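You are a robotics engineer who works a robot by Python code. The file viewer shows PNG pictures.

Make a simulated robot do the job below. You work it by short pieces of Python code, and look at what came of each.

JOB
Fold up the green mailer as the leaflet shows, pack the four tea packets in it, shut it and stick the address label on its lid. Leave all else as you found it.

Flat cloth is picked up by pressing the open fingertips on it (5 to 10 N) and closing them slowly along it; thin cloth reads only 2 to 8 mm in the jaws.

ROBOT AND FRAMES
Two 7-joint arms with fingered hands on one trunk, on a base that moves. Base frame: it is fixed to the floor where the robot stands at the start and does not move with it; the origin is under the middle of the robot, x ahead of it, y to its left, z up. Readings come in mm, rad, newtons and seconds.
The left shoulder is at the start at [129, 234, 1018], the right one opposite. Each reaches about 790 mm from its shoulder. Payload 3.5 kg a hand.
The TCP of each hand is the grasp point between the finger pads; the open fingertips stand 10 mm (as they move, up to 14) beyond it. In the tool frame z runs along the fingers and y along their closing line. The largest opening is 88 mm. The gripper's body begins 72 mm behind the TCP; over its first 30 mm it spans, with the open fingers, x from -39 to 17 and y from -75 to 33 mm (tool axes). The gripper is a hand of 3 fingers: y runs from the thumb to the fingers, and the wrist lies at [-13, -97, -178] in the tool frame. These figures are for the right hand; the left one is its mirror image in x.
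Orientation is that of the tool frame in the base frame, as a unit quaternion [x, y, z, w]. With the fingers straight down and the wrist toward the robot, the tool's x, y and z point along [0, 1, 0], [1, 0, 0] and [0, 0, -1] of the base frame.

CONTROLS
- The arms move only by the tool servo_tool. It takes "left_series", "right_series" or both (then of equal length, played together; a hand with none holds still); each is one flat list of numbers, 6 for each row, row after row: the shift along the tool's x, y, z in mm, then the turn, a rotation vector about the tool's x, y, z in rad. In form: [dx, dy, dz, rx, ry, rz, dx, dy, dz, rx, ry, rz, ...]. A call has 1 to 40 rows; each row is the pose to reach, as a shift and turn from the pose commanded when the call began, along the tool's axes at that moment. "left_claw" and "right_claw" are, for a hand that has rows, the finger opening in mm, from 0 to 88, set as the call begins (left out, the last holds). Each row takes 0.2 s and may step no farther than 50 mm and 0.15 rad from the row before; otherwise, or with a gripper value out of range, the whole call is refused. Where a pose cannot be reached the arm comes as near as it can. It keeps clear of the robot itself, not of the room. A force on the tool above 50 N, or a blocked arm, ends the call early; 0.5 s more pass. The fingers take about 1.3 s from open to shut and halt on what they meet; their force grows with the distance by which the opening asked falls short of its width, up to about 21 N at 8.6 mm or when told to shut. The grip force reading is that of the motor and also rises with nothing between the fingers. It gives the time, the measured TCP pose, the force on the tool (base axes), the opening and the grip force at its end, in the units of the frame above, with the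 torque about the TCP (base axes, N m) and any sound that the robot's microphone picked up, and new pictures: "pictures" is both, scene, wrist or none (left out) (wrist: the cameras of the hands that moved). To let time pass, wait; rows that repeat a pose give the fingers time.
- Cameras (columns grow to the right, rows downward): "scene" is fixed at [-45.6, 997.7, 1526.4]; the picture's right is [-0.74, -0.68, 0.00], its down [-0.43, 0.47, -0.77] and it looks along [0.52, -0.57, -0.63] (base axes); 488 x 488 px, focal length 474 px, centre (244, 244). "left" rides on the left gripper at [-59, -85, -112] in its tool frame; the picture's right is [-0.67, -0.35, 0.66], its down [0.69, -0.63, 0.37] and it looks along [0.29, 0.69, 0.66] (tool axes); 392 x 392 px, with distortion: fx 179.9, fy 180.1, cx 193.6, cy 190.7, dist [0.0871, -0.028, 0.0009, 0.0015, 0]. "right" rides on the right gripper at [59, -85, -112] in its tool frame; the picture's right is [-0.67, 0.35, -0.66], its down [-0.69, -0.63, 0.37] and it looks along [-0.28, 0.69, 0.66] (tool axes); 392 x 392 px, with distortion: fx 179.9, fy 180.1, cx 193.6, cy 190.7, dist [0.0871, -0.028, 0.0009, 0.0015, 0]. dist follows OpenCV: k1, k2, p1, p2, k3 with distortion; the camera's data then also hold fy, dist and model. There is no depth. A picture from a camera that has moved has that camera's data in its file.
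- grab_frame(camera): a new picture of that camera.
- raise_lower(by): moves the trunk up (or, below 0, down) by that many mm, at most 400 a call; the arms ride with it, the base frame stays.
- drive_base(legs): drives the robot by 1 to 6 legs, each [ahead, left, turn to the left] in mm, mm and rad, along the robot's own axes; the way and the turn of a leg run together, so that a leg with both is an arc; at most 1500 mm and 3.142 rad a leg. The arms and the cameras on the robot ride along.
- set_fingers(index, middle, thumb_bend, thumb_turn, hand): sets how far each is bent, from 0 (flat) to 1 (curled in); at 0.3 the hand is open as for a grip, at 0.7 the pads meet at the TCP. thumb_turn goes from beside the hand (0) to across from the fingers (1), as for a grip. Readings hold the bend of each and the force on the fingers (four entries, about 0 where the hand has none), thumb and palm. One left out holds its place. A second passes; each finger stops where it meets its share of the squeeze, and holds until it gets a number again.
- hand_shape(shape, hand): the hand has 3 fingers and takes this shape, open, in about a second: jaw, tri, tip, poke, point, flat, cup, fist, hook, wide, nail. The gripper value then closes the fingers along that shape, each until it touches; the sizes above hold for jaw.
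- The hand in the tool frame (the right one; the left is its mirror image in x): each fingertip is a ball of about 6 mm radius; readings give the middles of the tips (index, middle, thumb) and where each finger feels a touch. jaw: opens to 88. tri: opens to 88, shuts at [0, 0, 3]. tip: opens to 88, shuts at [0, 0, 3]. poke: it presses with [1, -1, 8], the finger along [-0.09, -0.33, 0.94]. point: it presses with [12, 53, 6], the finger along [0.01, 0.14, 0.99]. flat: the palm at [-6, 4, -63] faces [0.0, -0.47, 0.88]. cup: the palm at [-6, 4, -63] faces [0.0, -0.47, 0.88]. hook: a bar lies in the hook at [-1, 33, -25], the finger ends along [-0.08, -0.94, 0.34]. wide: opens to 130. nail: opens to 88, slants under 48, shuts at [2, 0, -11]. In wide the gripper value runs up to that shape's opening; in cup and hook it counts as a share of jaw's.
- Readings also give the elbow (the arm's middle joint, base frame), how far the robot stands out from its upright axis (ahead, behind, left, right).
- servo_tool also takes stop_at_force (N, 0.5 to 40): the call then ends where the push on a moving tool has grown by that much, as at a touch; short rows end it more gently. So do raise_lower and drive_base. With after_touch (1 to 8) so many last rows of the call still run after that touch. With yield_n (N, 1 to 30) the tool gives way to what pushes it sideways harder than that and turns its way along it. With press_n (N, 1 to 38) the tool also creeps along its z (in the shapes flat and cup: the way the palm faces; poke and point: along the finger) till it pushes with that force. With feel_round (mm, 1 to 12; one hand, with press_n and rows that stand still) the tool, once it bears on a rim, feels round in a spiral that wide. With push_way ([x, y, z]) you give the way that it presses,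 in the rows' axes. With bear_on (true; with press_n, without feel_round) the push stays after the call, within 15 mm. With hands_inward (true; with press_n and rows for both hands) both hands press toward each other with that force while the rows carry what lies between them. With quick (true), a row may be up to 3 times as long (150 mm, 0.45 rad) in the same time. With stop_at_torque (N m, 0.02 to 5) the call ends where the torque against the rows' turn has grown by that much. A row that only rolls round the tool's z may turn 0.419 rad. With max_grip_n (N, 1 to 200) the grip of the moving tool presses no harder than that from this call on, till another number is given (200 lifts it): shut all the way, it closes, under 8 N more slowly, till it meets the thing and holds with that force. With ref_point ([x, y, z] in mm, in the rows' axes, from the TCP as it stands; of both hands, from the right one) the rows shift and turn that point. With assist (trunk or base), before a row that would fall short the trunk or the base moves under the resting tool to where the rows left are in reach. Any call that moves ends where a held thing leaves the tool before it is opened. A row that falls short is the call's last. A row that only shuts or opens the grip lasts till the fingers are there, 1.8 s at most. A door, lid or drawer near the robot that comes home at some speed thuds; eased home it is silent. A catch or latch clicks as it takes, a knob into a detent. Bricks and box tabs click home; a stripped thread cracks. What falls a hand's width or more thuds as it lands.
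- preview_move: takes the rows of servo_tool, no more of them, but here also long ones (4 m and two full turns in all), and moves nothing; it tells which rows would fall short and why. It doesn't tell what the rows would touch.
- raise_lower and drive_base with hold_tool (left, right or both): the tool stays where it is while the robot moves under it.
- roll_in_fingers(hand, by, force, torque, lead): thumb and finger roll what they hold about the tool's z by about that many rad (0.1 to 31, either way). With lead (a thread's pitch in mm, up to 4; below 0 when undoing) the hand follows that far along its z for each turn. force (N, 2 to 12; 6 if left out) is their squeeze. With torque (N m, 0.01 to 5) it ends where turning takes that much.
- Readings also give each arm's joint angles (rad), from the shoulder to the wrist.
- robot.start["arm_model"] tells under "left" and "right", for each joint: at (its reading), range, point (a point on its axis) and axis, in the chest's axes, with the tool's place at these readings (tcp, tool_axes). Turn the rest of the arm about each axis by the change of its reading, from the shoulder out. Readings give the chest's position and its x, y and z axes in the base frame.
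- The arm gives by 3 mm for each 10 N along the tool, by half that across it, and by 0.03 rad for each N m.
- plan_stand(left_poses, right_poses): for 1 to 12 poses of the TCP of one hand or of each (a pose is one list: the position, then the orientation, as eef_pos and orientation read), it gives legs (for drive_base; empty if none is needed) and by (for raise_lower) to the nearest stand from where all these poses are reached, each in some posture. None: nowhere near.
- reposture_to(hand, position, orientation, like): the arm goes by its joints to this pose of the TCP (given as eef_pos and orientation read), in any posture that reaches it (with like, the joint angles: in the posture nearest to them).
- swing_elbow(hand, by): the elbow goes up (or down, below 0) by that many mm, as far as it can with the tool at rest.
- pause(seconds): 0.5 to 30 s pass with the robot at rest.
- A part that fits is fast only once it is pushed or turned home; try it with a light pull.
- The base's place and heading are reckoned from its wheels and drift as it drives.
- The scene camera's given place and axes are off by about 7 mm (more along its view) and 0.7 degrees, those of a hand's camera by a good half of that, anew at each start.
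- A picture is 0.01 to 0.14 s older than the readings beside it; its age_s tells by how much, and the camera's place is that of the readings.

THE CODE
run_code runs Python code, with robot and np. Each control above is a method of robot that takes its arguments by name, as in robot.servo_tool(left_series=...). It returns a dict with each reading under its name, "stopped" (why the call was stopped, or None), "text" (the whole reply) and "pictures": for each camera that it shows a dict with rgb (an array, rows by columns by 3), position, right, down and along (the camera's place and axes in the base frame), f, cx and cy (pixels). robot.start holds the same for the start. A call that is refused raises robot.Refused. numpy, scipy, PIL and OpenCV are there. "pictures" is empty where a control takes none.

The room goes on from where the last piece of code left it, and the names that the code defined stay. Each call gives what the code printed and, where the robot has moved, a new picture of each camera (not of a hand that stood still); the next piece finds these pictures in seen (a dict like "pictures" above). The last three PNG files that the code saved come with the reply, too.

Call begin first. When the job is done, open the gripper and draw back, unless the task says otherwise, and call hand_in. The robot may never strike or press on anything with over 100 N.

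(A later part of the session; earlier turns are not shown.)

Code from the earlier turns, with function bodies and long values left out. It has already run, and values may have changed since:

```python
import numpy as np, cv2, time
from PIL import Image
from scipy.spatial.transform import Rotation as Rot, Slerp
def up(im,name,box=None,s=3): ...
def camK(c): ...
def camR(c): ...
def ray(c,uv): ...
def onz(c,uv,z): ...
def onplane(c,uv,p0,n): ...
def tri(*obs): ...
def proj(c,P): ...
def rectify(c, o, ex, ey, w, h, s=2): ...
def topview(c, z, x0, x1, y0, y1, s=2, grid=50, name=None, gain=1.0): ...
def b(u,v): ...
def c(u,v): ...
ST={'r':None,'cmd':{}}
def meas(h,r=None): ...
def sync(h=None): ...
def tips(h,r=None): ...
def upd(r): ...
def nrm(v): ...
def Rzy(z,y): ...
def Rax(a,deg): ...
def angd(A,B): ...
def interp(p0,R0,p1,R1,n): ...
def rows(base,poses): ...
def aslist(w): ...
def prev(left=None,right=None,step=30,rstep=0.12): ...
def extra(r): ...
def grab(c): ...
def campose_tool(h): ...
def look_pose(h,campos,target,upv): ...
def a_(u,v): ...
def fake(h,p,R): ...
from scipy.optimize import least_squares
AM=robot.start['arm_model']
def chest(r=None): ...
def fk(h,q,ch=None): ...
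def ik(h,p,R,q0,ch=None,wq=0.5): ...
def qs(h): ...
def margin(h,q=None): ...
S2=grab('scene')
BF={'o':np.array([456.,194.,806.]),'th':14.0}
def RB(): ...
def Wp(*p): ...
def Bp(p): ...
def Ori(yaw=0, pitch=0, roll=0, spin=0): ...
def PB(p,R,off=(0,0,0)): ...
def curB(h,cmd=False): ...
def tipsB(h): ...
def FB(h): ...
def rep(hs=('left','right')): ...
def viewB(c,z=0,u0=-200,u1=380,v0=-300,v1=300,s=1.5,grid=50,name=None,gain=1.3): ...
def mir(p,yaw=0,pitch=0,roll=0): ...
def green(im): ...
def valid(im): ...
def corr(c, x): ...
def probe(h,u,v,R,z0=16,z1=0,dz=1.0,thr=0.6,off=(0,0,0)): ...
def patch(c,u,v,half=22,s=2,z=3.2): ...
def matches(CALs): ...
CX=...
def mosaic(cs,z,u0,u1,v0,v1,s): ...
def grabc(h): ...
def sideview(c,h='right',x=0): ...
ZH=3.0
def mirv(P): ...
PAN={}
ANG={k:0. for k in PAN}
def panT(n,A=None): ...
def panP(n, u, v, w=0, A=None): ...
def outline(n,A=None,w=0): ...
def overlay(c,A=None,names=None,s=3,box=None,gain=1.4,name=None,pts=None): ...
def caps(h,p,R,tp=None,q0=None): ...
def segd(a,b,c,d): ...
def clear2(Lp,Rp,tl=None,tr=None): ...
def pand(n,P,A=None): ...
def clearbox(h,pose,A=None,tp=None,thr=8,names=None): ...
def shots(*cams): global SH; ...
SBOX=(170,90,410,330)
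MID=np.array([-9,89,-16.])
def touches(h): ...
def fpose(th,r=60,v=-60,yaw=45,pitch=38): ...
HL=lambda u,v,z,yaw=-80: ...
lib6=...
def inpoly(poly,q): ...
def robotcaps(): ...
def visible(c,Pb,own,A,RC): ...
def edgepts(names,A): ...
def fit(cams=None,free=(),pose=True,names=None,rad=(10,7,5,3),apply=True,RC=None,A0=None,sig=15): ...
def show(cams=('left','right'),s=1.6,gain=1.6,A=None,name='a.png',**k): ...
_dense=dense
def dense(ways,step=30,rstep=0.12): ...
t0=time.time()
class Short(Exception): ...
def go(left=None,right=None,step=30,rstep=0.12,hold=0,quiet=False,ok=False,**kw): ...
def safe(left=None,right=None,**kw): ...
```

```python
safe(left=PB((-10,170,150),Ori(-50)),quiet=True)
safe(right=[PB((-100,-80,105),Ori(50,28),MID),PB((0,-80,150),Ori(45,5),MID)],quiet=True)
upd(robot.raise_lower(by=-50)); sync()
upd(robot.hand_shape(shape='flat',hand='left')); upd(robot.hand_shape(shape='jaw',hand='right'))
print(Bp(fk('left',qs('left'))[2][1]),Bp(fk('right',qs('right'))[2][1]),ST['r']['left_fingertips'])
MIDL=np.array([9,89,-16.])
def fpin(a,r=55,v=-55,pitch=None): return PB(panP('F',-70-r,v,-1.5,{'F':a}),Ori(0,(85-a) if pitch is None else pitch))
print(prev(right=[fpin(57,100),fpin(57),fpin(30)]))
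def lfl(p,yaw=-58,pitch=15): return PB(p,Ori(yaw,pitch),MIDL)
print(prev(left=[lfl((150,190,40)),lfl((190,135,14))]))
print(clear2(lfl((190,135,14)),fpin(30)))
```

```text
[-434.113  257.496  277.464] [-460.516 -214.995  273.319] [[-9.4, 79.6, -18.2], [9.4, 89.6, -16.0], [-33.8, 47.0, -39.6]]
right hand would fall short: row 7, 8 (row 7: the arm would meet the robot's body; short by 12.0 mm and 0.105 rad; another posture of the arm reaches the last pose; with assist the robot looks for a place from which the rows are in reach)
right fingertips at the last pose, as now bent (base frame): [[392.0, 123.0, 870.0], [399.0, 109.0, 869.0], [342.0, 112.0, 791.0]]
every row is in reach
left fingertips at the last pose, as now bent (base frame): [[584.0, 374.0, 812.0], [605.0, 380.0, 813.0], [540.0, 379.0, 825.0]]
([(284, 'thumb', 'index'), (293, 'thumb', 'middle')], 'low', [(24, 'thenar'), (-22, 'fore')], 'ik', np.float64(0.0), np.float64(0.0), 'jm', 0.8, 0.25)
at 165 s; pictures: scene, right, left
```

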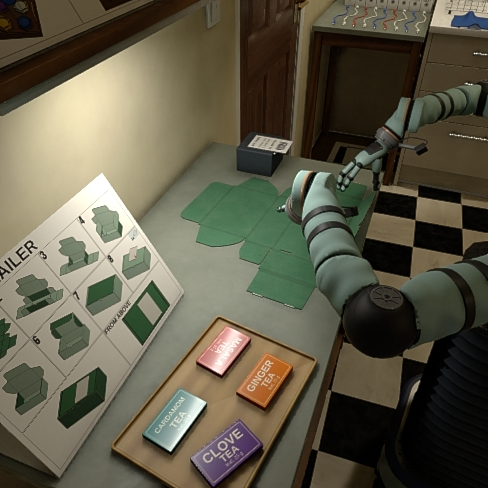

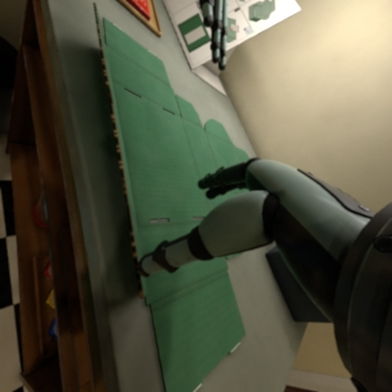

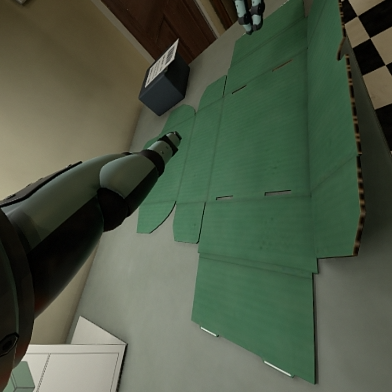

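```python
def fpin(a,r=60,v=-70,pitch=25): return PB(panP('F',-70-r,v,-1.5,{'F':a}),Ori(0,pitch))
print(prev(right=[fpin(57,105),fpin(57),fpin(28,pitch=38)]))
safe(right=fpin(57,110),right_claw=32,hold=3,quiet=True)
safe(right=fpin(57),step=15,left=lfl((120,215,45)))
go(right=fpin(57),right_claw=0,max_grip_n=5,hold=8); print(touches('right'))
for a,pt in ((50,28),(42,31),(34,35)):
    go(right=fpin(a,pitch=pt),hold=1)
shots(); show(('left','scene'))
```

```text
right hand would fall short: row 6, 7, 8 (row 6: joint 4 at its end (1 is at the shoulder); short by 9.0 mm and 0.087 rad; another posture of the arm reaches the last pose; with assist the robot looks for a place from which the rows are in reach)
right fingertips at the last pose, as now bent (base frame): [[402.0, 110.0, 860.0], [408.0, 97.0, 859.0], [332.0, 93.0, 799.0]]
right hand would fall short: row 5, 6, 7, 8 (row 5: joint 4 at its end (1 is at the shoulder); short by 4.0 mm and 0.035 rad; the last pose is in reach with the trunk moved by 50.0 mm; with assist the robot looks for a place from which the rows are in reach)
right fingertips at the last pose, as now bent (base frame): [[401.0, 110.0, 914.0], [407.0, 96.0, 913.0], [319.0, 89.0, 872.0]]
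Traceback (most recent call last):
  File "code33", line 4, in <module>
    safe(right=fpin(57,110),right_claw=32,hold=3,quiet=True)
    ~~~~^^^^^^^^^^^^^^^^^^^^^^^^^^^^^^^^^^^^^^^^^^^^^^^^^^^^
  File "code31", line 24, in safe
    if 'every row' not in t: print(t); raise Short('preview')
                                       ^^^^^^^^^^^^^^^^^^^^^^
Short: preview
at 165 s; pictures: scene
```

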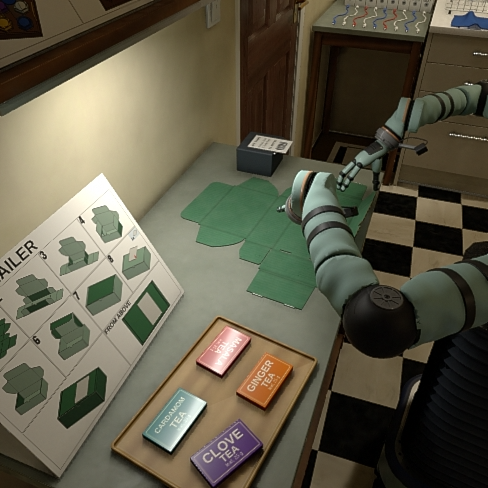

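```python
for v in (-25,30):
    for p0,p1,yw in ((12,22,0),(20,30,0),(20,32,15)):
        f=lambda a,r,pt: PB(panP('F',-70-r,v,-1.5,{'F':a}),Ori(yw,pt))
        print(v,p0,yw,prev(right=[PB((-90,v,110),Ori(yw,5)),f(57,85,p0),f(57,60,p0),f(30,60,p1)]).split('\n')[0][:130])
```

```text
-25 12 0 every row is in reach
-25 20 0 every row is in reach
-25 20 15 every row is in reach
30 12 0 every row is in reach
30 20 0 every row is in reach
30 20 15 every row is in reach
at 165 s; pictures: scene
```

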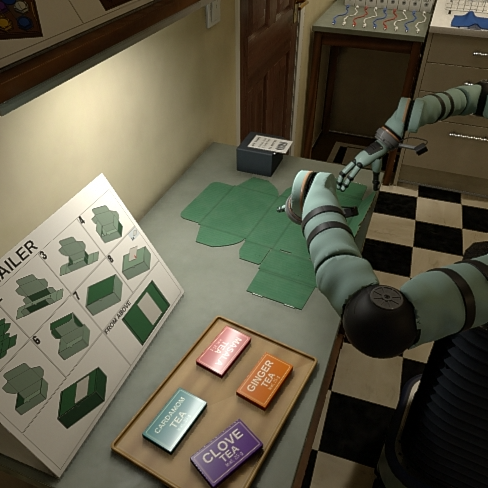

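```python
def fpin(a,r=60,v=-25,pitch=20): return PB(panP('F',-70-r,v,-1.5,{'F':a}),Ori(0,pitch))
safe(right=[PB((-90,-25,110),Ori(0,5)),fpin(57,90)],right_claw=34,hold=2,quiet=True)
safe(right=fpin(57),step=15,left=lfl((120,215,45)))
go(right=fpin(57),right_claw=0,max_grip_n=5,hold=8); print(touches('right'))
for a,pt in ((50,23),(42,27),(34,30)):
    go(right=fpin(a,pitch=pt),hold=1)
shots(); show(('left','scene'))
```

```text
L [ 69.3 280.7   5.8] err [ 0.3  1.  -0.7] 0.009 F [ 0.1  0.1 -0.5] w 0.0 ff [0.1, 0.0, 0.1, 0.0, 0.0, 0.0] jm 0.65 tips [[99.0, 215.0, 45.0], [121.0, 215.0, 44.0], [59.0, 233.0, 56.0]]
R [-102.9  -24.4   51.3] err [ 1.   0.6 -1.2] 0.003 F [0.3 0.1 0.6] w 34.4 ff [0.0, 0.0, 0.0, 0.1, 0.0, 0.1] jm 0.16 tips [[-80.0, -20.0, 56.0], [-80.0, -34.0, 56.0], [-124.0, -24.0, 40.0]]
R [-102.9  -24.3   51.2] err [ 1.   0.7 -1.3] 0.003 F [-0.3  0.2  0. ] w 0.0 ff [2.8, 2.9, 0.0, 0.0, 5.5, 0.0] jm 0.16 tips [[-97.0, -19.0, 50.0], [-97.0, -33.0, 49.0], [-108.0, -24.0, 46.0]]
{'index': [-100.3, -19.7, 47.5], 'middle': [-100.4, -32.8, 47.0], 'thumb': [-106.1, -24.3, 49.4]}
R [-109.1  -24.7   48.2] err [0.6 0.3 0.2] 0.008 F [ 0.8 -0.   1.7] w 0.0 ff [3.4, 3.6, 0.0, 0.0, 5.7, 0.1] jm 0.14 tips [[-103.0, -20.0, 47.0], [-103.0, -34.0, 47.0], [-114.0, -24.0, 42.0]]
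R [-115.1  -26.2   41. ] err [ 0.5 -1.2 -1. ] 0.002 F [0.7 0.7 3.8] w 0.0 ff [4.3, 4.7, 0.0, 0.1, 6.0, 0.0] jm 0.13 tips [[-109.0, -21.0, 40.0], [-109.0, -35.0, 40.0], [-120.0, -26.0, 35.0]]
R [-120.5  -24.2   36.3] err [0.1 0.8 1. ] 0.012 F [ 0.1 -0.   5. ] w 0.0 ff [5.2, 7.1, 0.0, 0.0, 7.6, 0.0] jm 0.13 tips [[-114.0, -19.0, 36.0], [-113.0, -34.0, 36.0], [-126.0, -24.0, 30.0]]
at 177 s; pictures: scene, right, left, a.png
```

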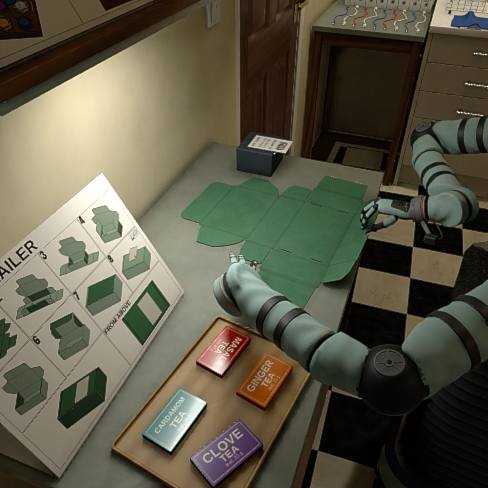

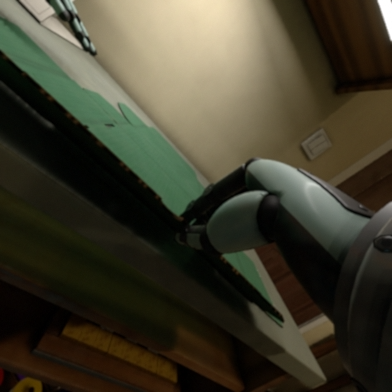

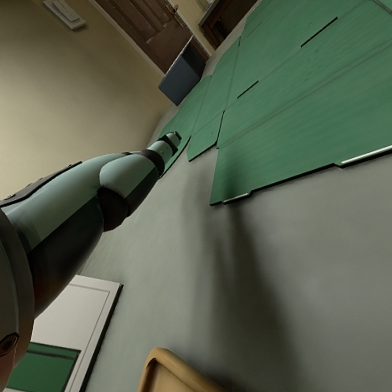

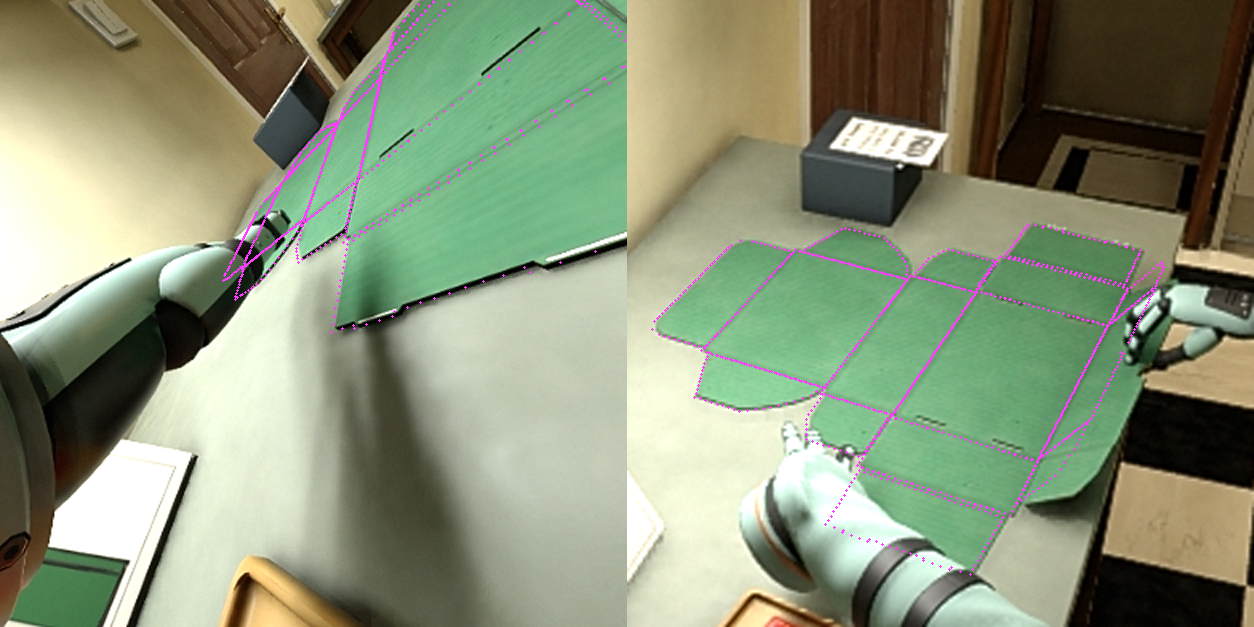

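```python
def wrench(h,s=1.0):
    r=upd(robot.pause(seconds=s)); return FB(h),np.array(r[h+'_wrist_torque'])@RB()
F_,T_=wrench('right'); p=Bp(meas('right')[0]); print(F_,T_,'about crease',(T_+np.cross((p-[-70,0,3])/1000,F_)))
go(right=[fpin(45,pitch=26),fpin(57,pitch=22)],hold=1)
F_,T_=wrench('right'); print(F_,T_)
p0=panP('F',-130,-25,-1.5,{'F':57})
go(right=PB(p0+[0,0,20],Ori(0,22)),hold=1)
F_,T_=wrench('right',2); print(F_,T_)
shots(); show(('left','scene'))
```

```text
[0.042 0.824 5.7  ] [-0.087 -0.183 -0.02 ] about crease [-0.252  0.108 -0.061]
R [-103.7  -24.9   50.4] err [ 0.2  0.1 -2.1] 0.007 F [-0.3 -0.4  1. ] w 0.0 ff [2.7, 2.6, 0.0, 0.0, 5.4, 0.0] jm 0.15 tips [[-99.0, -21.0, 49.0], [-99.0, -34.0, 50.0], [-108.0, -25.0, 45.0]]
[0.108 0.699 0.7  ] [-0.012 -0.007  0.02 ]
R [-104.1  -25.4   71.3] err [-0.1 -0.4 -1.2] 0.005 F [ 0.3 -0.1 -0.4] w 0.0 ff [2.2, 2.6, 0.0, 0.0, 4.9, 0.0] jm 0.12 tips [[-98.0, -20.0, 71.0], [-99.0, -35.0, 71.0], [-109.0, -25.0, 66.0]]
[ 0.366  0.516 -0.7  ] [ 0.013 -0.025  0.02 ]
at 182 s; pictures: scene, right, a.png
```

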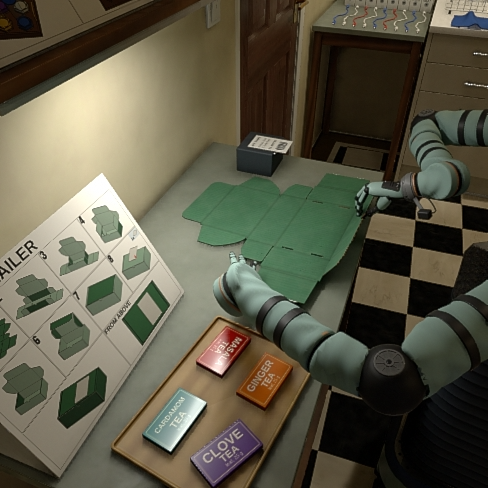

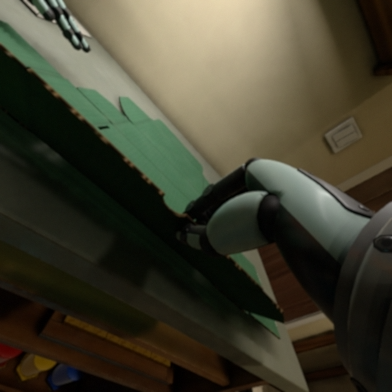

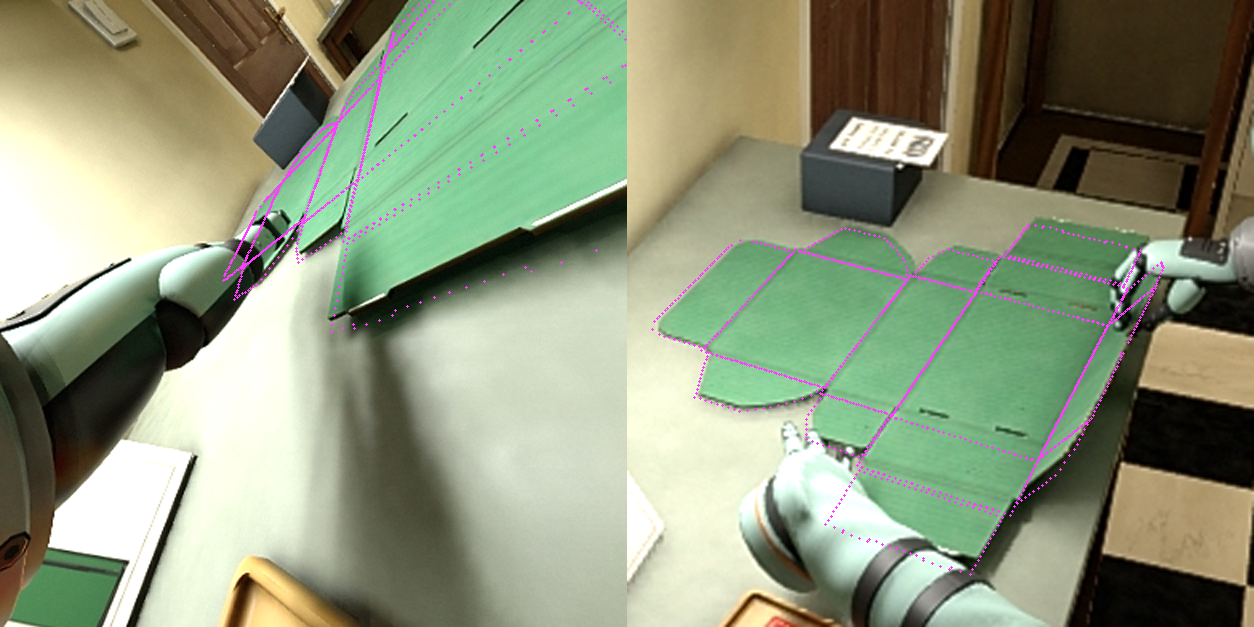

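```python
safe(right=PB(p0+[8,0,80],Ori(0,18)),step=15,hold=1,left=lfl((130,215,25)))
shots(); 
c_=SH['left']; up(np.clip(c_['rgb']*1.5,0,255).astype(np.uint8),'a.png',(120,40,330,250),4)
```

```text
L [ 79.8 280.9 -12.7] err [0.8 1.3 0.8] 0.009 F [ 0.7 -0.5 -0.5] w 0.0 ff [0.1, 0.1, 0.0, 0.0, 0.2, 0.1] jm 0.65 tips [[109.0, 214.0, 25.0], [131.0, 215.0, 25.0], [70.0, 233.0, 37.0]]
R [-94.9 -25.6 131.9] err [ 1.  -0.6 -0.6] 0.005 F [ 0.1 -0.1  0.4] w 0.0 ff [1.8, 2.4, 0.0, 0.1, 4.5, 0.1] jm 0.13 tips [[-90.0, -20.0, 130.0], [-90.0, -35.0, 130.0], [-100.0, -25.0, 128.0]]
at 184 s; pictures: scene, right, left, a.png
```

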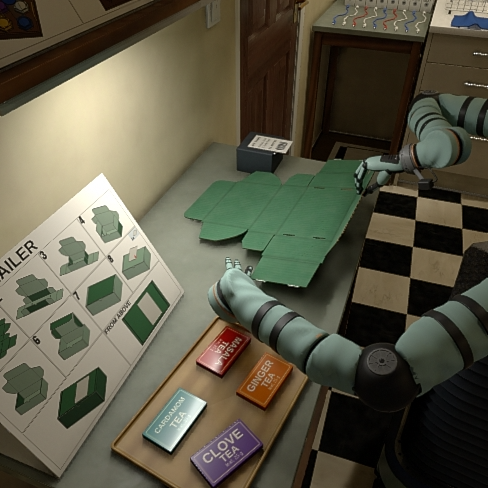

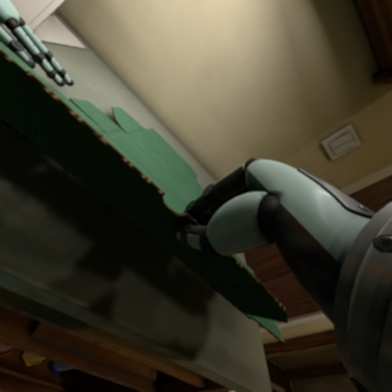

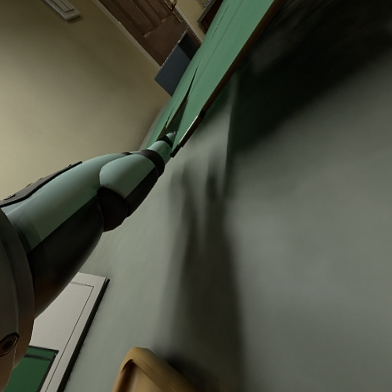

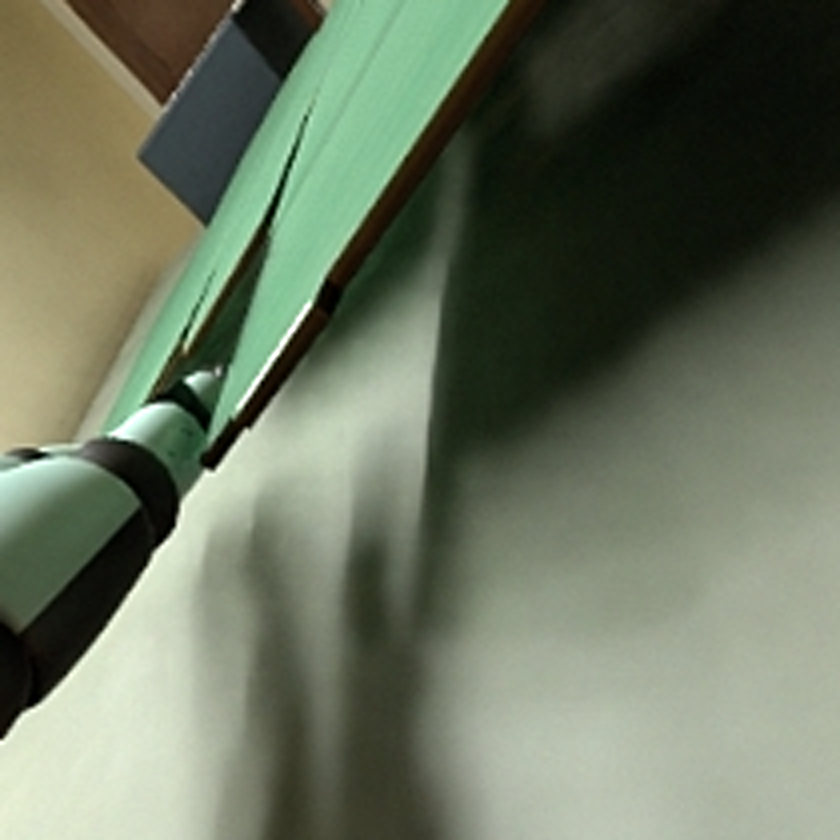

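```python
def panT(n,A=None):
    A=A or ANG
    par,hp,d,_=PAN[n]
    if par is None:
        Rr=Rax([0,1,0],A.get('base',0))@Rax([1,0,0],A.get('roll',0)); h=np.array([345,0,0.]); return Rr,h-Rr@h+[0,0,A.get('dz',0)]
    R0,t0=panT(par,A); h=np.array([hp[0],hp[1],ZH]); Rr=Rax(np.cross([d[0],d[1],0],[0,0,1]),A.get(n,0))
    return R0@Rr, R0@(h-Rr@h)+t0
safe(left=lfl((165,205,25),yaw=-65),step=15,quiet=True)
shots(); BF0=dict(BF); ANG.update(base=11.,roll=0.,dz=0.)
fit(free=['base','roll','F','SL','SR'],cams=[SH['scene'],SH['right']]); show(('left','scene'))
print(panP('dL',185,150),panP('dL',200,166),panP('eBL',126,175),panP('IL',66,230))
```

```text
fit d [-10.1   2.8  -1.2] {'base': (10.2, 0), 'roll': (-0.7, 0), 'F': (57.0, 131), 'SL': (-3.8, 43), 'SR': (0.4, 29)} n 686 med 0.34
[187.762 150.025  29.626] [202.49  166.024  26.778] [129.647 175.023  39.813] [ 69.125 229.678  42.288]
at 185 s; pictures: scene, left, a.png
```

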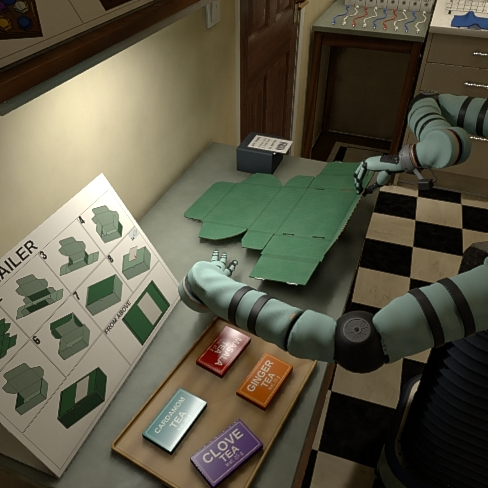

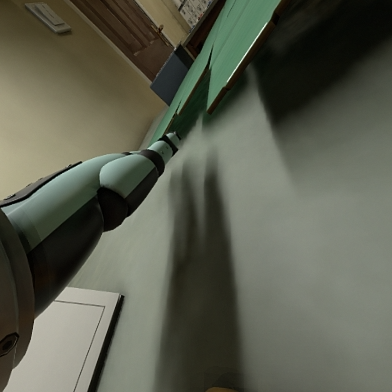

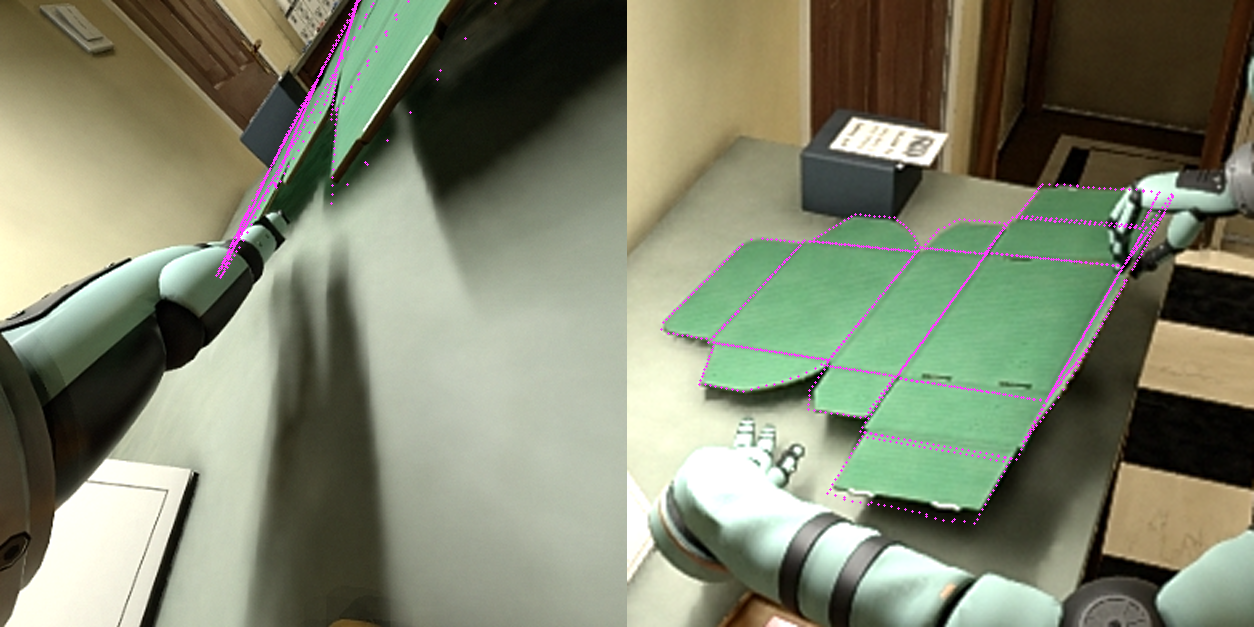

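```python
JT=np.array([2,49.8,2.8])  # middle of the two finger tips, jaw open (left; mirror x for right)
def scoopR(th,a,tilt):
    n=np.array([-np.sin(np.radians(th)),0,np.cos(np.radians(th))]); e=np.array([n[2],0,-n[0]])
    z=np.array([0,-1,0])*np.cos(np.radians(a))+e*np.sin(np.radians(a)); z=z*np.cos(np.radians(tilt))+n*np.sin(np.radians(tilt))
    return Rzy(z,-n)
def bpose(th,r=122,v=128,a=None,tilt=None,lidb=0):
    a=np.interp(th,[0,20,50,90],[30,25,10,-10]) if a is None else a
    tilt=np.interp(th,[0,10,35,120],[-3,3,18,18]) if tilt is None else tilt
    return PB(panP('lid',70+r,v,-9,{'B':th,'lid':lidb}),scoopR(th+lidb,a,tilt),JT)
path=[lfl((140,260,60),yaw=-65),PB((90,240,200),Rzy([0.3,-0.85,-0.4],[0.8,0,0.6])),PB((100,240,200),scoopR(90,-10,-20)),PB((120,240,130),scoopR(40,25,-5),JT),PB((150,215,50),scoopR(0,30,-3),JT),PB((165,185,10),scoopR(0,30,-3),JT),PB((192,135,10),scoopR(0,30,-3),JT)]+[bpose(t) for t in (10,20,35,50,70,90,115)]
d=dense({'left':path})['left']; q=qs('left')
for i,(p,R) in enumerate(d):
    q,e1,e2=ik('left',p,R,q)
    if i%5==0 or e1>1: print(i,Bp(p).round(),q.round(2),round(e1,1),Bp(fk('left',q)[2][3]).round())
print(prev(left=path[:7]))
```

```text
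0 [117. 294.  -2.] [ 1.05  0.98 -0.67  0.99  2.38 -1.26 -0.88] 0.0 [-218.  440.  174.]
5 [ 95. 303.  75.] [ 0.92  1.13 -0.53  1.2   2.6  -1.17 -0.71] 0.0 [-257.  481.  186.]
10 [ 91. 258. 164.] [ 0.74  1.19 -0.39  1.54  2.68 -0.63 -0.5 ] 0.0 [-292.  502.  180.]
15 [ 95. 240. 200.] [ 0.76  1.32 -0.54  1.76  2.78 -0.11 -0.26] 0.0 [-302.  515.  209.]
20 [ 98. 240. 193.] [ 0.99  1.46 -0.88  1.83  2.86  0.05  0.28] 0.0 [-296.  519.  261.]
25 [ 92. 240. 176.] [ 1.12  1.5  -1.08  1.8   2.86 -0.13  0.97] 0.0 [-292.  517.  280.]
30 [121. 228. 135.] [ 1.52  1.4  -1.54  1.61  2.81 -0.39  1.72] 0.0 [-246.  487.  307.]
35 [167. 186.  60.] [ 1.57  1.07 -1.65  1.21  2.86 -0.66  2.08] 0.0 [-180.  421.  277.]
40 [182. 134.  64.] [ 1.41  0.95 -1.42  1.16  2.84 -0.52  1.78] 0.0 [-172.  403.  231.]
45 [157. 142.  91.] [ 1.08  0.89 -0.9   1.15  2.86 -0.71  1.3 ] 0.0 [-205.  415.  159.]
50 [119. 146. 120.] [ 0.99  0.83 -0.63  1.13  2.83 -1.    0.98] 0.0 [-216.  413.  136.]
55 [ 66. 146. 132.] [ 0.88  0.92 -0.53  1.38  2.68 -0.98  0.68] 0.0 [-242.  442.  136.]
60 [  7. 145. 116.] [ 0.64  0.92 -0.35  1.67  2.49 -0.85  0.28] 0.0 [-294.  462.  104.]
left hand would fall short: row 34, 35, 36, 37, 38 (row 34: joint 7 at its end (1 is at the shoulder); short by 2.0 mm and 0.314 rad; another posture of the arm reaches the last pose; with assist the robot looks for a place from which the rows are in reach)
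left fingertips at the last pose, as now bent (base frame): [[591.0, 403.0, 780.0], [579.0, 388.0, 770.0], [594.0, 433.0, 814.0]]
at 185 s; pictures: scene
```

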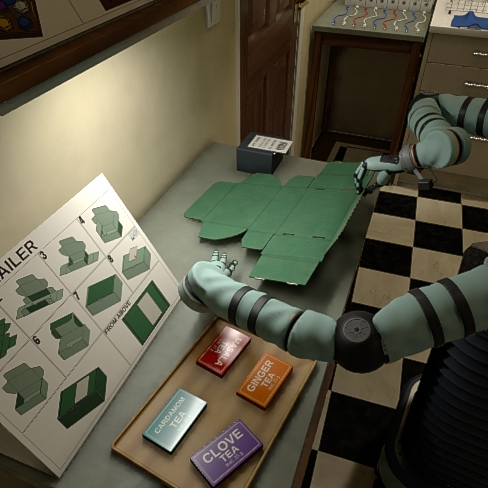

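```python
def postures(h,poses,n=40,seed=0):
    rng=np.random.default_rng(seed); lo,hi=np.array(AM[h]['range']).T; out=[]
    for k in range(n):
        q0=np.r_[qs(h)[:4]+rng.normal(0,.35,4),rng.uniform(lo[4:],hi[4:])]
        q,e1,e2=ik(h,*poses[0],q0)
        if e1>1 or e2>.01: continue
        q1=q.copy(); mm=margin(h,q).min(); em=0; m6=abs(q[5])
        for p,R in poses[1:]:
            q,e1,e2=ik(h,p,R,q); mm=min(mm,margin(h,q).min()); em=max(em,e1+200*e2); m6=min(m6,abs(q[5]))
        out.append((round(mm,2),round(em,1),round(m6,2),q1.round(2),q.round(2),Bp(fk(h,q1)[2][3]).round()))
    return sorted(out,key=lambda x:-x[0])
start=PB((110,240,110),scoopR(0,30,-3),JT)
ps=postures('left',[start]+path[4:],24)
for x_ in ps: print(*x_)
```

```text
0.36 0.0 0.74 [ 1.22  1.34 -0.92  1.53  2.38 -1.    2.64] [ 0.48  0.57  0.01  1.74  2.22 -1.17  0.3 ] [-252.  493.  268.]
0.24 0.0 0.87 [ 1.06  1.24 -0.63  1.52  2.25 -1.16  2.76] [ 0.48  0.45  0.12  1.74  2.15 -1.32  0.39] [-251.  488.  230.]
0.22 0.0 0.65 [ 1.38  1.39 -1.16  1.53  2.5  -0.9   2.52] [ 0.48  0.67 -0.08  1.74  2.29 -1.05  0.22] [-251.  492.  294.]
0.18 0.0 0.94 [ 1.    1.17 -0.49  1.52  2.18 -1.26  2.83] [ 0.49  0.39  0.17  1.74  2.12 -1.4   0.44] [-250.  483.  209.]
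0.16 0.0 0.96 [ 0.99  1.16 -0.47  1.51  2.17 -1.29  2.84] [ 0.49  0.38  0.18  1.74  2.11 -1.41  0.44] [-249.  481.  205.]
0.16 0.0 0.96 [ 0.98  1.15 -0.46  1.51  2.16 -1.29  2.84] [ 0.49  0.37  0.19  1.74  2.11 -1.42  0.45] [-249.  481.  204.]
0.11 0.0 0.59 [ 1.51  1.41 -1.35  1.54  2.6  -0.84  2.43] [ 0.49  0.75 -0.15  1.74  2.36 -0.96  0.14] [-249.  489.  313.]
0.03 0.0 1.16 [ 0.9   0.95 -0.16  1.51  2.03 -1.58  2.98] [ 0.53  0.22  0.32  1.75  2.06 -1.62  0.54] [-241.  452.  153.]
0.0 215.9 1.91 [ 1.04  0.29  0.58  1.52  2.86  2.6  -1.96] [ 0.58 -0.11  0.15  2.35  2.86  2.02 -3.  ] [-194.  295.   90.]
0.0 55.3 0.75 [ 0.91  0.99 -0.22  1.51 -1.97  1.51 -1.08] [ 0.46  0.83 -0.18  1.95 -1.57  0.75 -3.  ] [-243.  459.  163.]
0.0 55.3 0.65 [ 1.38  1.39 -1.16  1.53 -1.11  0.9  -1.09] [ 0.46  0.83 -0.18  1.95 -1.57  0.75 -3.  ] [-251.  492.  294.]
0.0 55.3 0.75 [ 1.01  1.18 -0.51  1.52 -1.65  1.25 -1.02] [ 0.46  0.83 -0.18  1.95 -1.57  0.75 -3.  ] [-250.  483.  212.]
0.0 55.3 0.68 [ 1.29  1.37 -1.04  1.53 -1.21  0.95 -1.06] [ 0.46  0.83 -0.18  1.95 -1.57  0.75 -3.  ] [-251.  493.  281.]
0.0 55.3 0.72 [ 1.22  1.34 -0.91  1.53 -1.3   1.01 -1.04] [ 0.46  0.83 -0.18  1.95 -1.57  0.75 -3.  ] [-252.  493.  267.]
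0.0 79.6 0.04 [ 1.02  0.32  0.55  1.52  1.84 -2.54 -3.  ] [ 0.46  0.83 -0.18  1.95 -1.57  0.75 -3.  ] [-197.  303.   88.]
0.0 79.1 0.06 [ 1.02  0.32  0.55  1.52  1.84 -2.54 -3.  ] [ 0.46  0.83 -0.18  1.95 -1.57  0.75 -3.  ] [-197.  303.   88.]
0.0 215.9 1.91 [ 1.04  0.29  0.58  1.52  2.86  2.6  -1.96] [ 0.58 -0.11  0.15  2.35  2.86  2.02 -3.  ] [-194.  295.   90.]
0.0 55.3 0.52 [ 2.24  1.26 -2.47  1.52  0.07  0.7  -1.84] [ 0.46  0.83 -0.18  1.95 -1.57  0.75 -3.  ] [-227.  433.  414.]
0.0 79.1 0.06 [ 1.02  0.32  0.55  1.52  1.84 -2.54 -3.  ] [ 0.46  0.83 -0.18  1.95 -1.57  0.75 -3.  ] [-197.  303.   88.]
0.0 55.3 0.75 [ 0.91  0.99 -0.21  1.51 -1.98  1.52 -1.08] [ 0.46  0.83 -0.18  1.95 -1.57  0.75 -3.  ] [-243.  458.  161.]
0.0 0.0 0.51 [ 2.2   1.28 -2.41  1.52 -2.79 -0.69  1.72] [ 0.82  1.24 -0.89  1.76 -2.86 -0.63 -0.8 ] [-229.  439.  408.]
at 185 s; pictures: none, as the robot has not moved
```

```python
def repo(h,pose,like):
    q,e1,e2=ik(h,*pose,np.array(like,float)); q0=qs(h)
    Pm=np.array([Bp(fk(h,q0+(q-q0)*t)[0]) for t in np.linspace(0,1,12)]); print('repo box',Pm.min(0).round(),Pm.max(0).round(),q.round(2),round(e1,1))
    r=upd(robot.reposture_to(hand=h,position=list(map(float,pose[0])),orientation=list(map(float,Rot.from_matrix(pose[1]).as_quat())),like=list(map(float,q))))
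    ST['cmd'][h]=pose if not r['stopped'] else meas(h); rep([h]); print(qs(h))
safe(left=[lfl((150,240,80),yaw=-65),lfl((130,210,210),yaw=-60,pitch=10)],quiet=True)
upd(robot.hand_shape(shape='jaw',hand='left'))
repo('left',PB((110,230,170),scoopR(0,30,-3),JT),[1.22,1.34,-0.92,1.53,2.38,-1.,2.64])
print(prev(left=path[4:]))
```

```text
repo box [ 66. 224. 183.] [112. 279. 223.] [ 1.35  1.37 -0.92  1.53  2.41 -1.11  2.77] 0.0
L [112.3 231.7 220.4] err [0.7 0.5 0.5] 0.005 F [ 0.  -0.3 -1.8] w 87.7 ff [0.0, 0.0, 0.0, 0.0, 0.1, 0.1] jm 0.22 tips [[116.0, 235.0, 172.0], [105.0, 227.0, 171.0], [114.0, 228.0, 270.0]]
[ 1.34   1.375 -0.916  1.548  2.407 -1.1    2.779]
every row is in reach
left fingertips at the last pose, as now bent (base frame): [[438.0, 324.0, 924.0], [444.0, 327.0, 911.0], [347.0, 332.0, 884.0]]
at 191 s; pictures: scene, left
```

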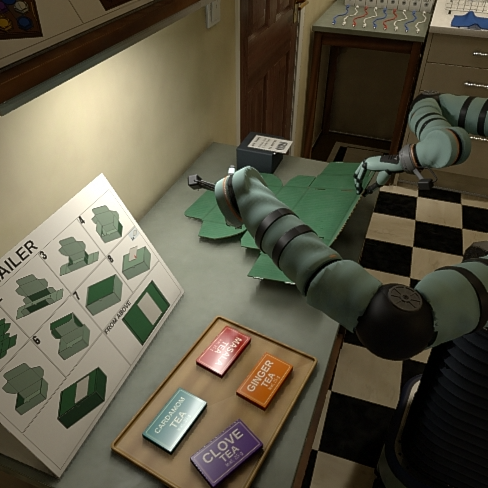

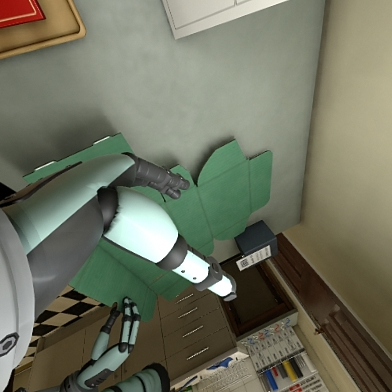

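```python
Rs=scoopR(0,30,-11)
safe(left=[PB((160,205,60),Rs,JT),PB((165,190,11),Rs,JT)],step=25)
shots('left','scene'); fit(free=['base','roll','F','SL','SR'])
safe(left=[PB((193,135,10),Rs,JT)],step=12); print(touches('left'))
shots(); show(('left','scene'))
```

```text
L [169.4 184.6  59.7] err [-0.7 -0.5 -0.7] 0.005 F [-0.6 -0.2 -0.2] w 87.7 ff [0.0, 0.0, 0.1, 0.0, 0.0, 0.1] jm 0.35 tips [[170.0, 194.0, 11.0], [159.0, 186.0, 11.0], [174.0, 175.0, 108.0]]
fit d [-2.5 -3.2  0.1] {'base': (9.4, 0), 'roll': (0.2, 0), 'F': (64.1, 72), 'SL': (15.7, 10), 'SR': (1.8, 29)} n 472 med 0.31
L [198.6 131.   59.6] err [0.5 0.9 0.2] 0.004 F [ 0.2 -0.3 -0.3] w 87.7 ff [0.1, 0.1, 0.0, 0.0, 0.0, 0.0] jm 0.30 tips [[199.0, 140.0, 11.0], [188.0, 132.0, 11.0], [203.0, 122.0, 108.0]]
{}
at 195 s; pictures: scene, left, a.png
```

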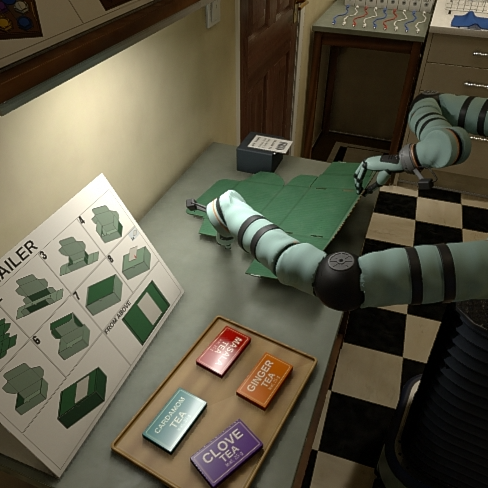

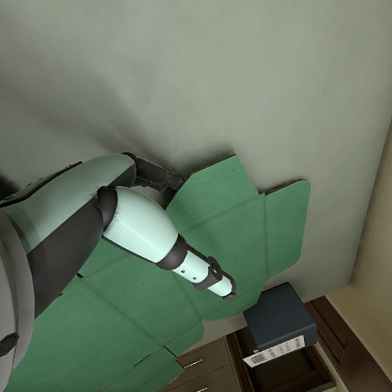

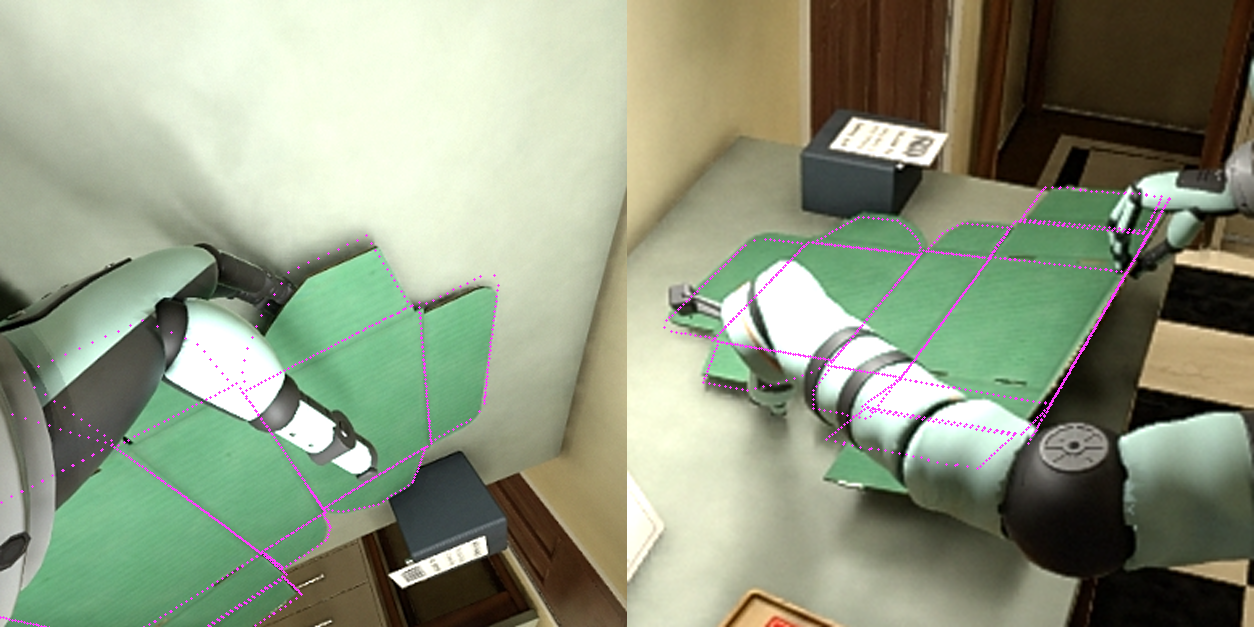

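```python
ANG.update(base=0.,roll=0.,dz=0.,SL=0.,SR=0.,F=57.)
safe(right=PB(panP('F',-130,-25,-1.5,{'F':57})+[2,2,0],Ori(0,18)),step=12,hold=1); rep(['left'])
go(right=ST['cmd']['right'],right_claw=34,max_grip_n=200,hold=3,quiet=True)
HR=lambda u,v,z,yaw=85: PB((u,v,z),Ori(yaw,1.5))
safe(right=[PB((-110,-25,95),Ori(0,12)),PB((-50,-25,125),Ori(30,0))],quiet=True)
print(clear2(ST['cmd']['left'],HR(25,-5,12)),clear2(bpose(70),HR(25,-5,12)),clearbox('right',HR(25,-5,12),{'F':57,'B':70,'lid':13}))
safe(right=[HR(20,-10,80),HR(25,-5,25)],right_claw=88)
def press(h,f,z0,z1=2,F=12):
    for z in np.arange(z0,z1,-1.):
        go(**{h:f(z)},quiet=True,hold=1)
        if sum(ST['r'][h+'_finger forces'])>F: break
    rep([h]); return z
press('right',lambda z:HR(25,-5,z),15)
shots(); ANG['B']=5.; fit(free=['F','B','dL','lid']); show(('left','right'))
```

```text
R [-101.5  -22.8   51.3] err [ 0.5  0.2 -1.2] 0.005 F [-0.7  0.6  1.1] w 0.0 ff [4.5, 2.2, 0.0, 0.0, 6.1, 0.0] jm 0.15 tips [[-96.0, -18.0, 49.0], [-97.0, -32.0, 50.0], [-107.0, -23.0, 46.0]]
L [198.4 130.8  59.7] err [0.3 0.6 0.3] 0.004 F [-0.7  0.5 -0.3] w 87.5 ff [0.7, 0.1, 0.0, 0.0, 0.0, 0.0] jm 0.29 tips [[198.0, 139.0, 10.0], [187.0, 131.0, 10.0], [203.0, 122.0, 108.0]]
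([(172, 'middle', 'middle'), (179, 'thumb', 'middle')], 'low', [(35, 'palm'), (45, 'thenar')], 'ik', np.float64(0.0), np.float64(0.0), 'jm', 0.31, 0.85) ([(117, 'middle', 'middle'), (120, 'middle', 'palm')], 'low', [(41, 'fore'), (45, 'thenar')], 'ik', np.float64(0.0), np.float64(0.0), 'jm', 0.51, 0.85) [('thumb', 'base', -1), ('index', 'base', -3), ('middle', 'base', -2)]
R [25.7 -5.9 24.1] err [ 0.7 -0.9 -0.9] 0.004 F [ 1.2 -0.2  0.5] w 79.9 ff [0.0, 0.1, 0.1, 0.0, 0.1, 0.0] jm 0.87 tips [[24.0, 44.0, 24.0], [40.0, 43.0, 22.0], [21.0, -56.0, 22.0]]
R [25.7 -5.6 10.9] err [ 0.7 -0.6  3.9] 0.004 F [-0.6 -2.  15.1] w 75.9 ff [0.0, 6.1, 0.1, 0.0, 7.8, 0.0] jm 0.86 tips [[24.0, 44.0, 11.0], [39.0, 43.0, 9.0], [21.0, -53.0, 9.0]]
fit d [ 3.2 -1.4 -3.8] {'F': (55.4, 64), 'B': (6.9, 2), 'dL': (-6.8, 33), 'lid': (-0.8, 6)} n 562 med 0.33
at 212 s; pictures: scene, right, a.png
```

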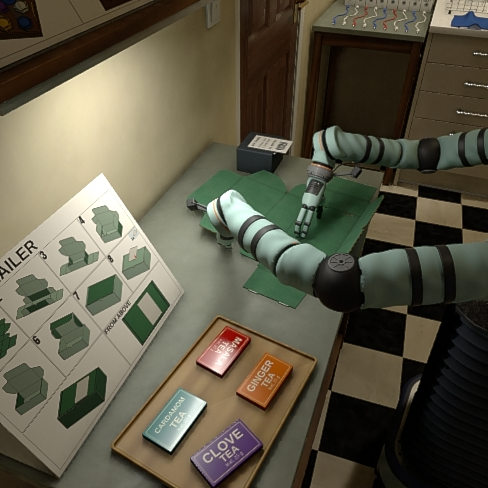

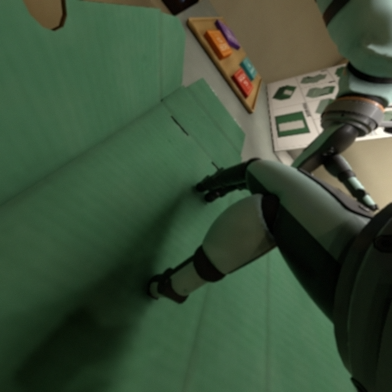

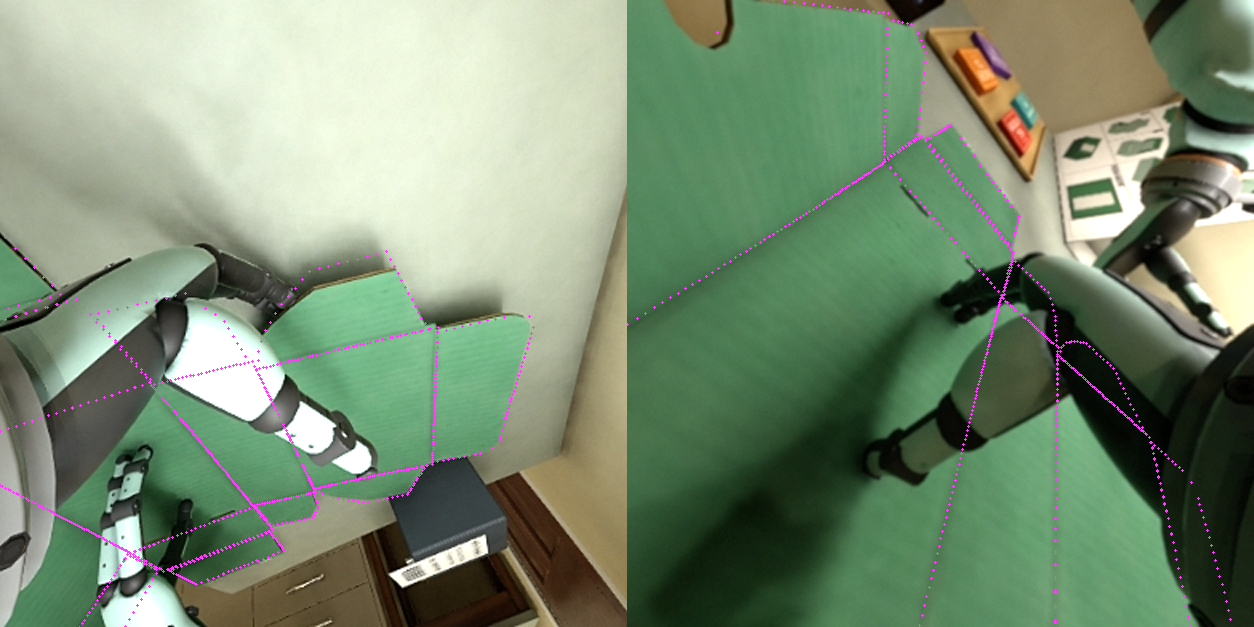

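```python
ANG.update(dL=7.,lid=0.,B=6.)
print('dispenser corner',Bp([706.6,67.5,800]),'label',Bp([677,40.6,880]),Bp([788,77.7,878]))
c_=corr(S2,CX['scene']); print([Bp(onz(c_,((x+.5)/4-.5+170,(y+.5)/4-.5+90),800)).round() for x,y in ((404,343),(270,322))])
def bpose(th,r=122,v=126,lidb=0):
    a=np.interp(th,[0,20,50,90],[30,25,10,-10]); tilt=np.interp(th,[0,10,35,120],[-8,-3,18,18])
    return PB(panP('lid',70+r,v,-9,{'B':th,'lid':lidb}),scoopR(th+lidb,a,tilt),JT)
for th in (10,15,20,25,30,35,40,50):
    safe(left=bpose(th),quiet=True,hold=1,step=15); print(th,ST['r']['left_finger forces'][:2],touches('left'),ST['r']['right_finger forces'][:5])
    if max(ST['r']['left_finger forces'])>6: break
shots(); ANG.update(B=th-12,lid=12,dL=15); fit(free=['B','dL','lid'],rad=(14,10,7,5,3)); show(('left','scene'))
```

```text
dispenser corner [ 222.582 -173.891    0.   ] label [ 188.012 -194.01    80.   ] [ 304.315 -180.933   78.   ]
[array([ 231., -180.,    0.]), array([ 332., -155.,    0.])]
10 [2.3, 0.0] {'index': [195.8, 127.3, 29.2]} [0.0, 7.6, 0.1, 0.1, 6.0]
15 [2.1, 0.1] {'index': [192.0, 126.7, 37.7]} [0.1, 6.7, 0.0, 0.0, 7.0]
20 [2.2, 0.0] {'index': [188.8, 126.5, 49.1]} [0.0, 3.7, 0.1, 0.0, 8.6]
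25 [2.2, 0.1] {'index': [183.9, 127.7, 60.6]} [0.0, 4.0, 0.1, 0.1, 8.3]
30 [2.4, 0.0] {'index': [179.5, 128.3, 70.7]} [0.0, 5.0, 0.0, 0.1, 7.2]
35 [2.1, 0.0] {'index': [172.5, 128.6, 79.1]} [0.0, 4.6, 0.0, 0.0, 8.1]
40 [2.3, 0.0] {'index': [167.0, 128.6, 88.4]} [0.0, 8.6, 0.0, 0.0, 4.8]
50 [2.3, 0.0] {'index': [148.7, 127.7, 104.6]} [0.0, 6.9, 0.0, 0.0, 6.0]
fit d [-0.   1.9  0.2] {'B': (49.7, 44), 'dL': (12.2, 55), 'lid': (3.8, 7)} n 667 med 0.31
at 224 s; pictures: scene, left, a.png
```

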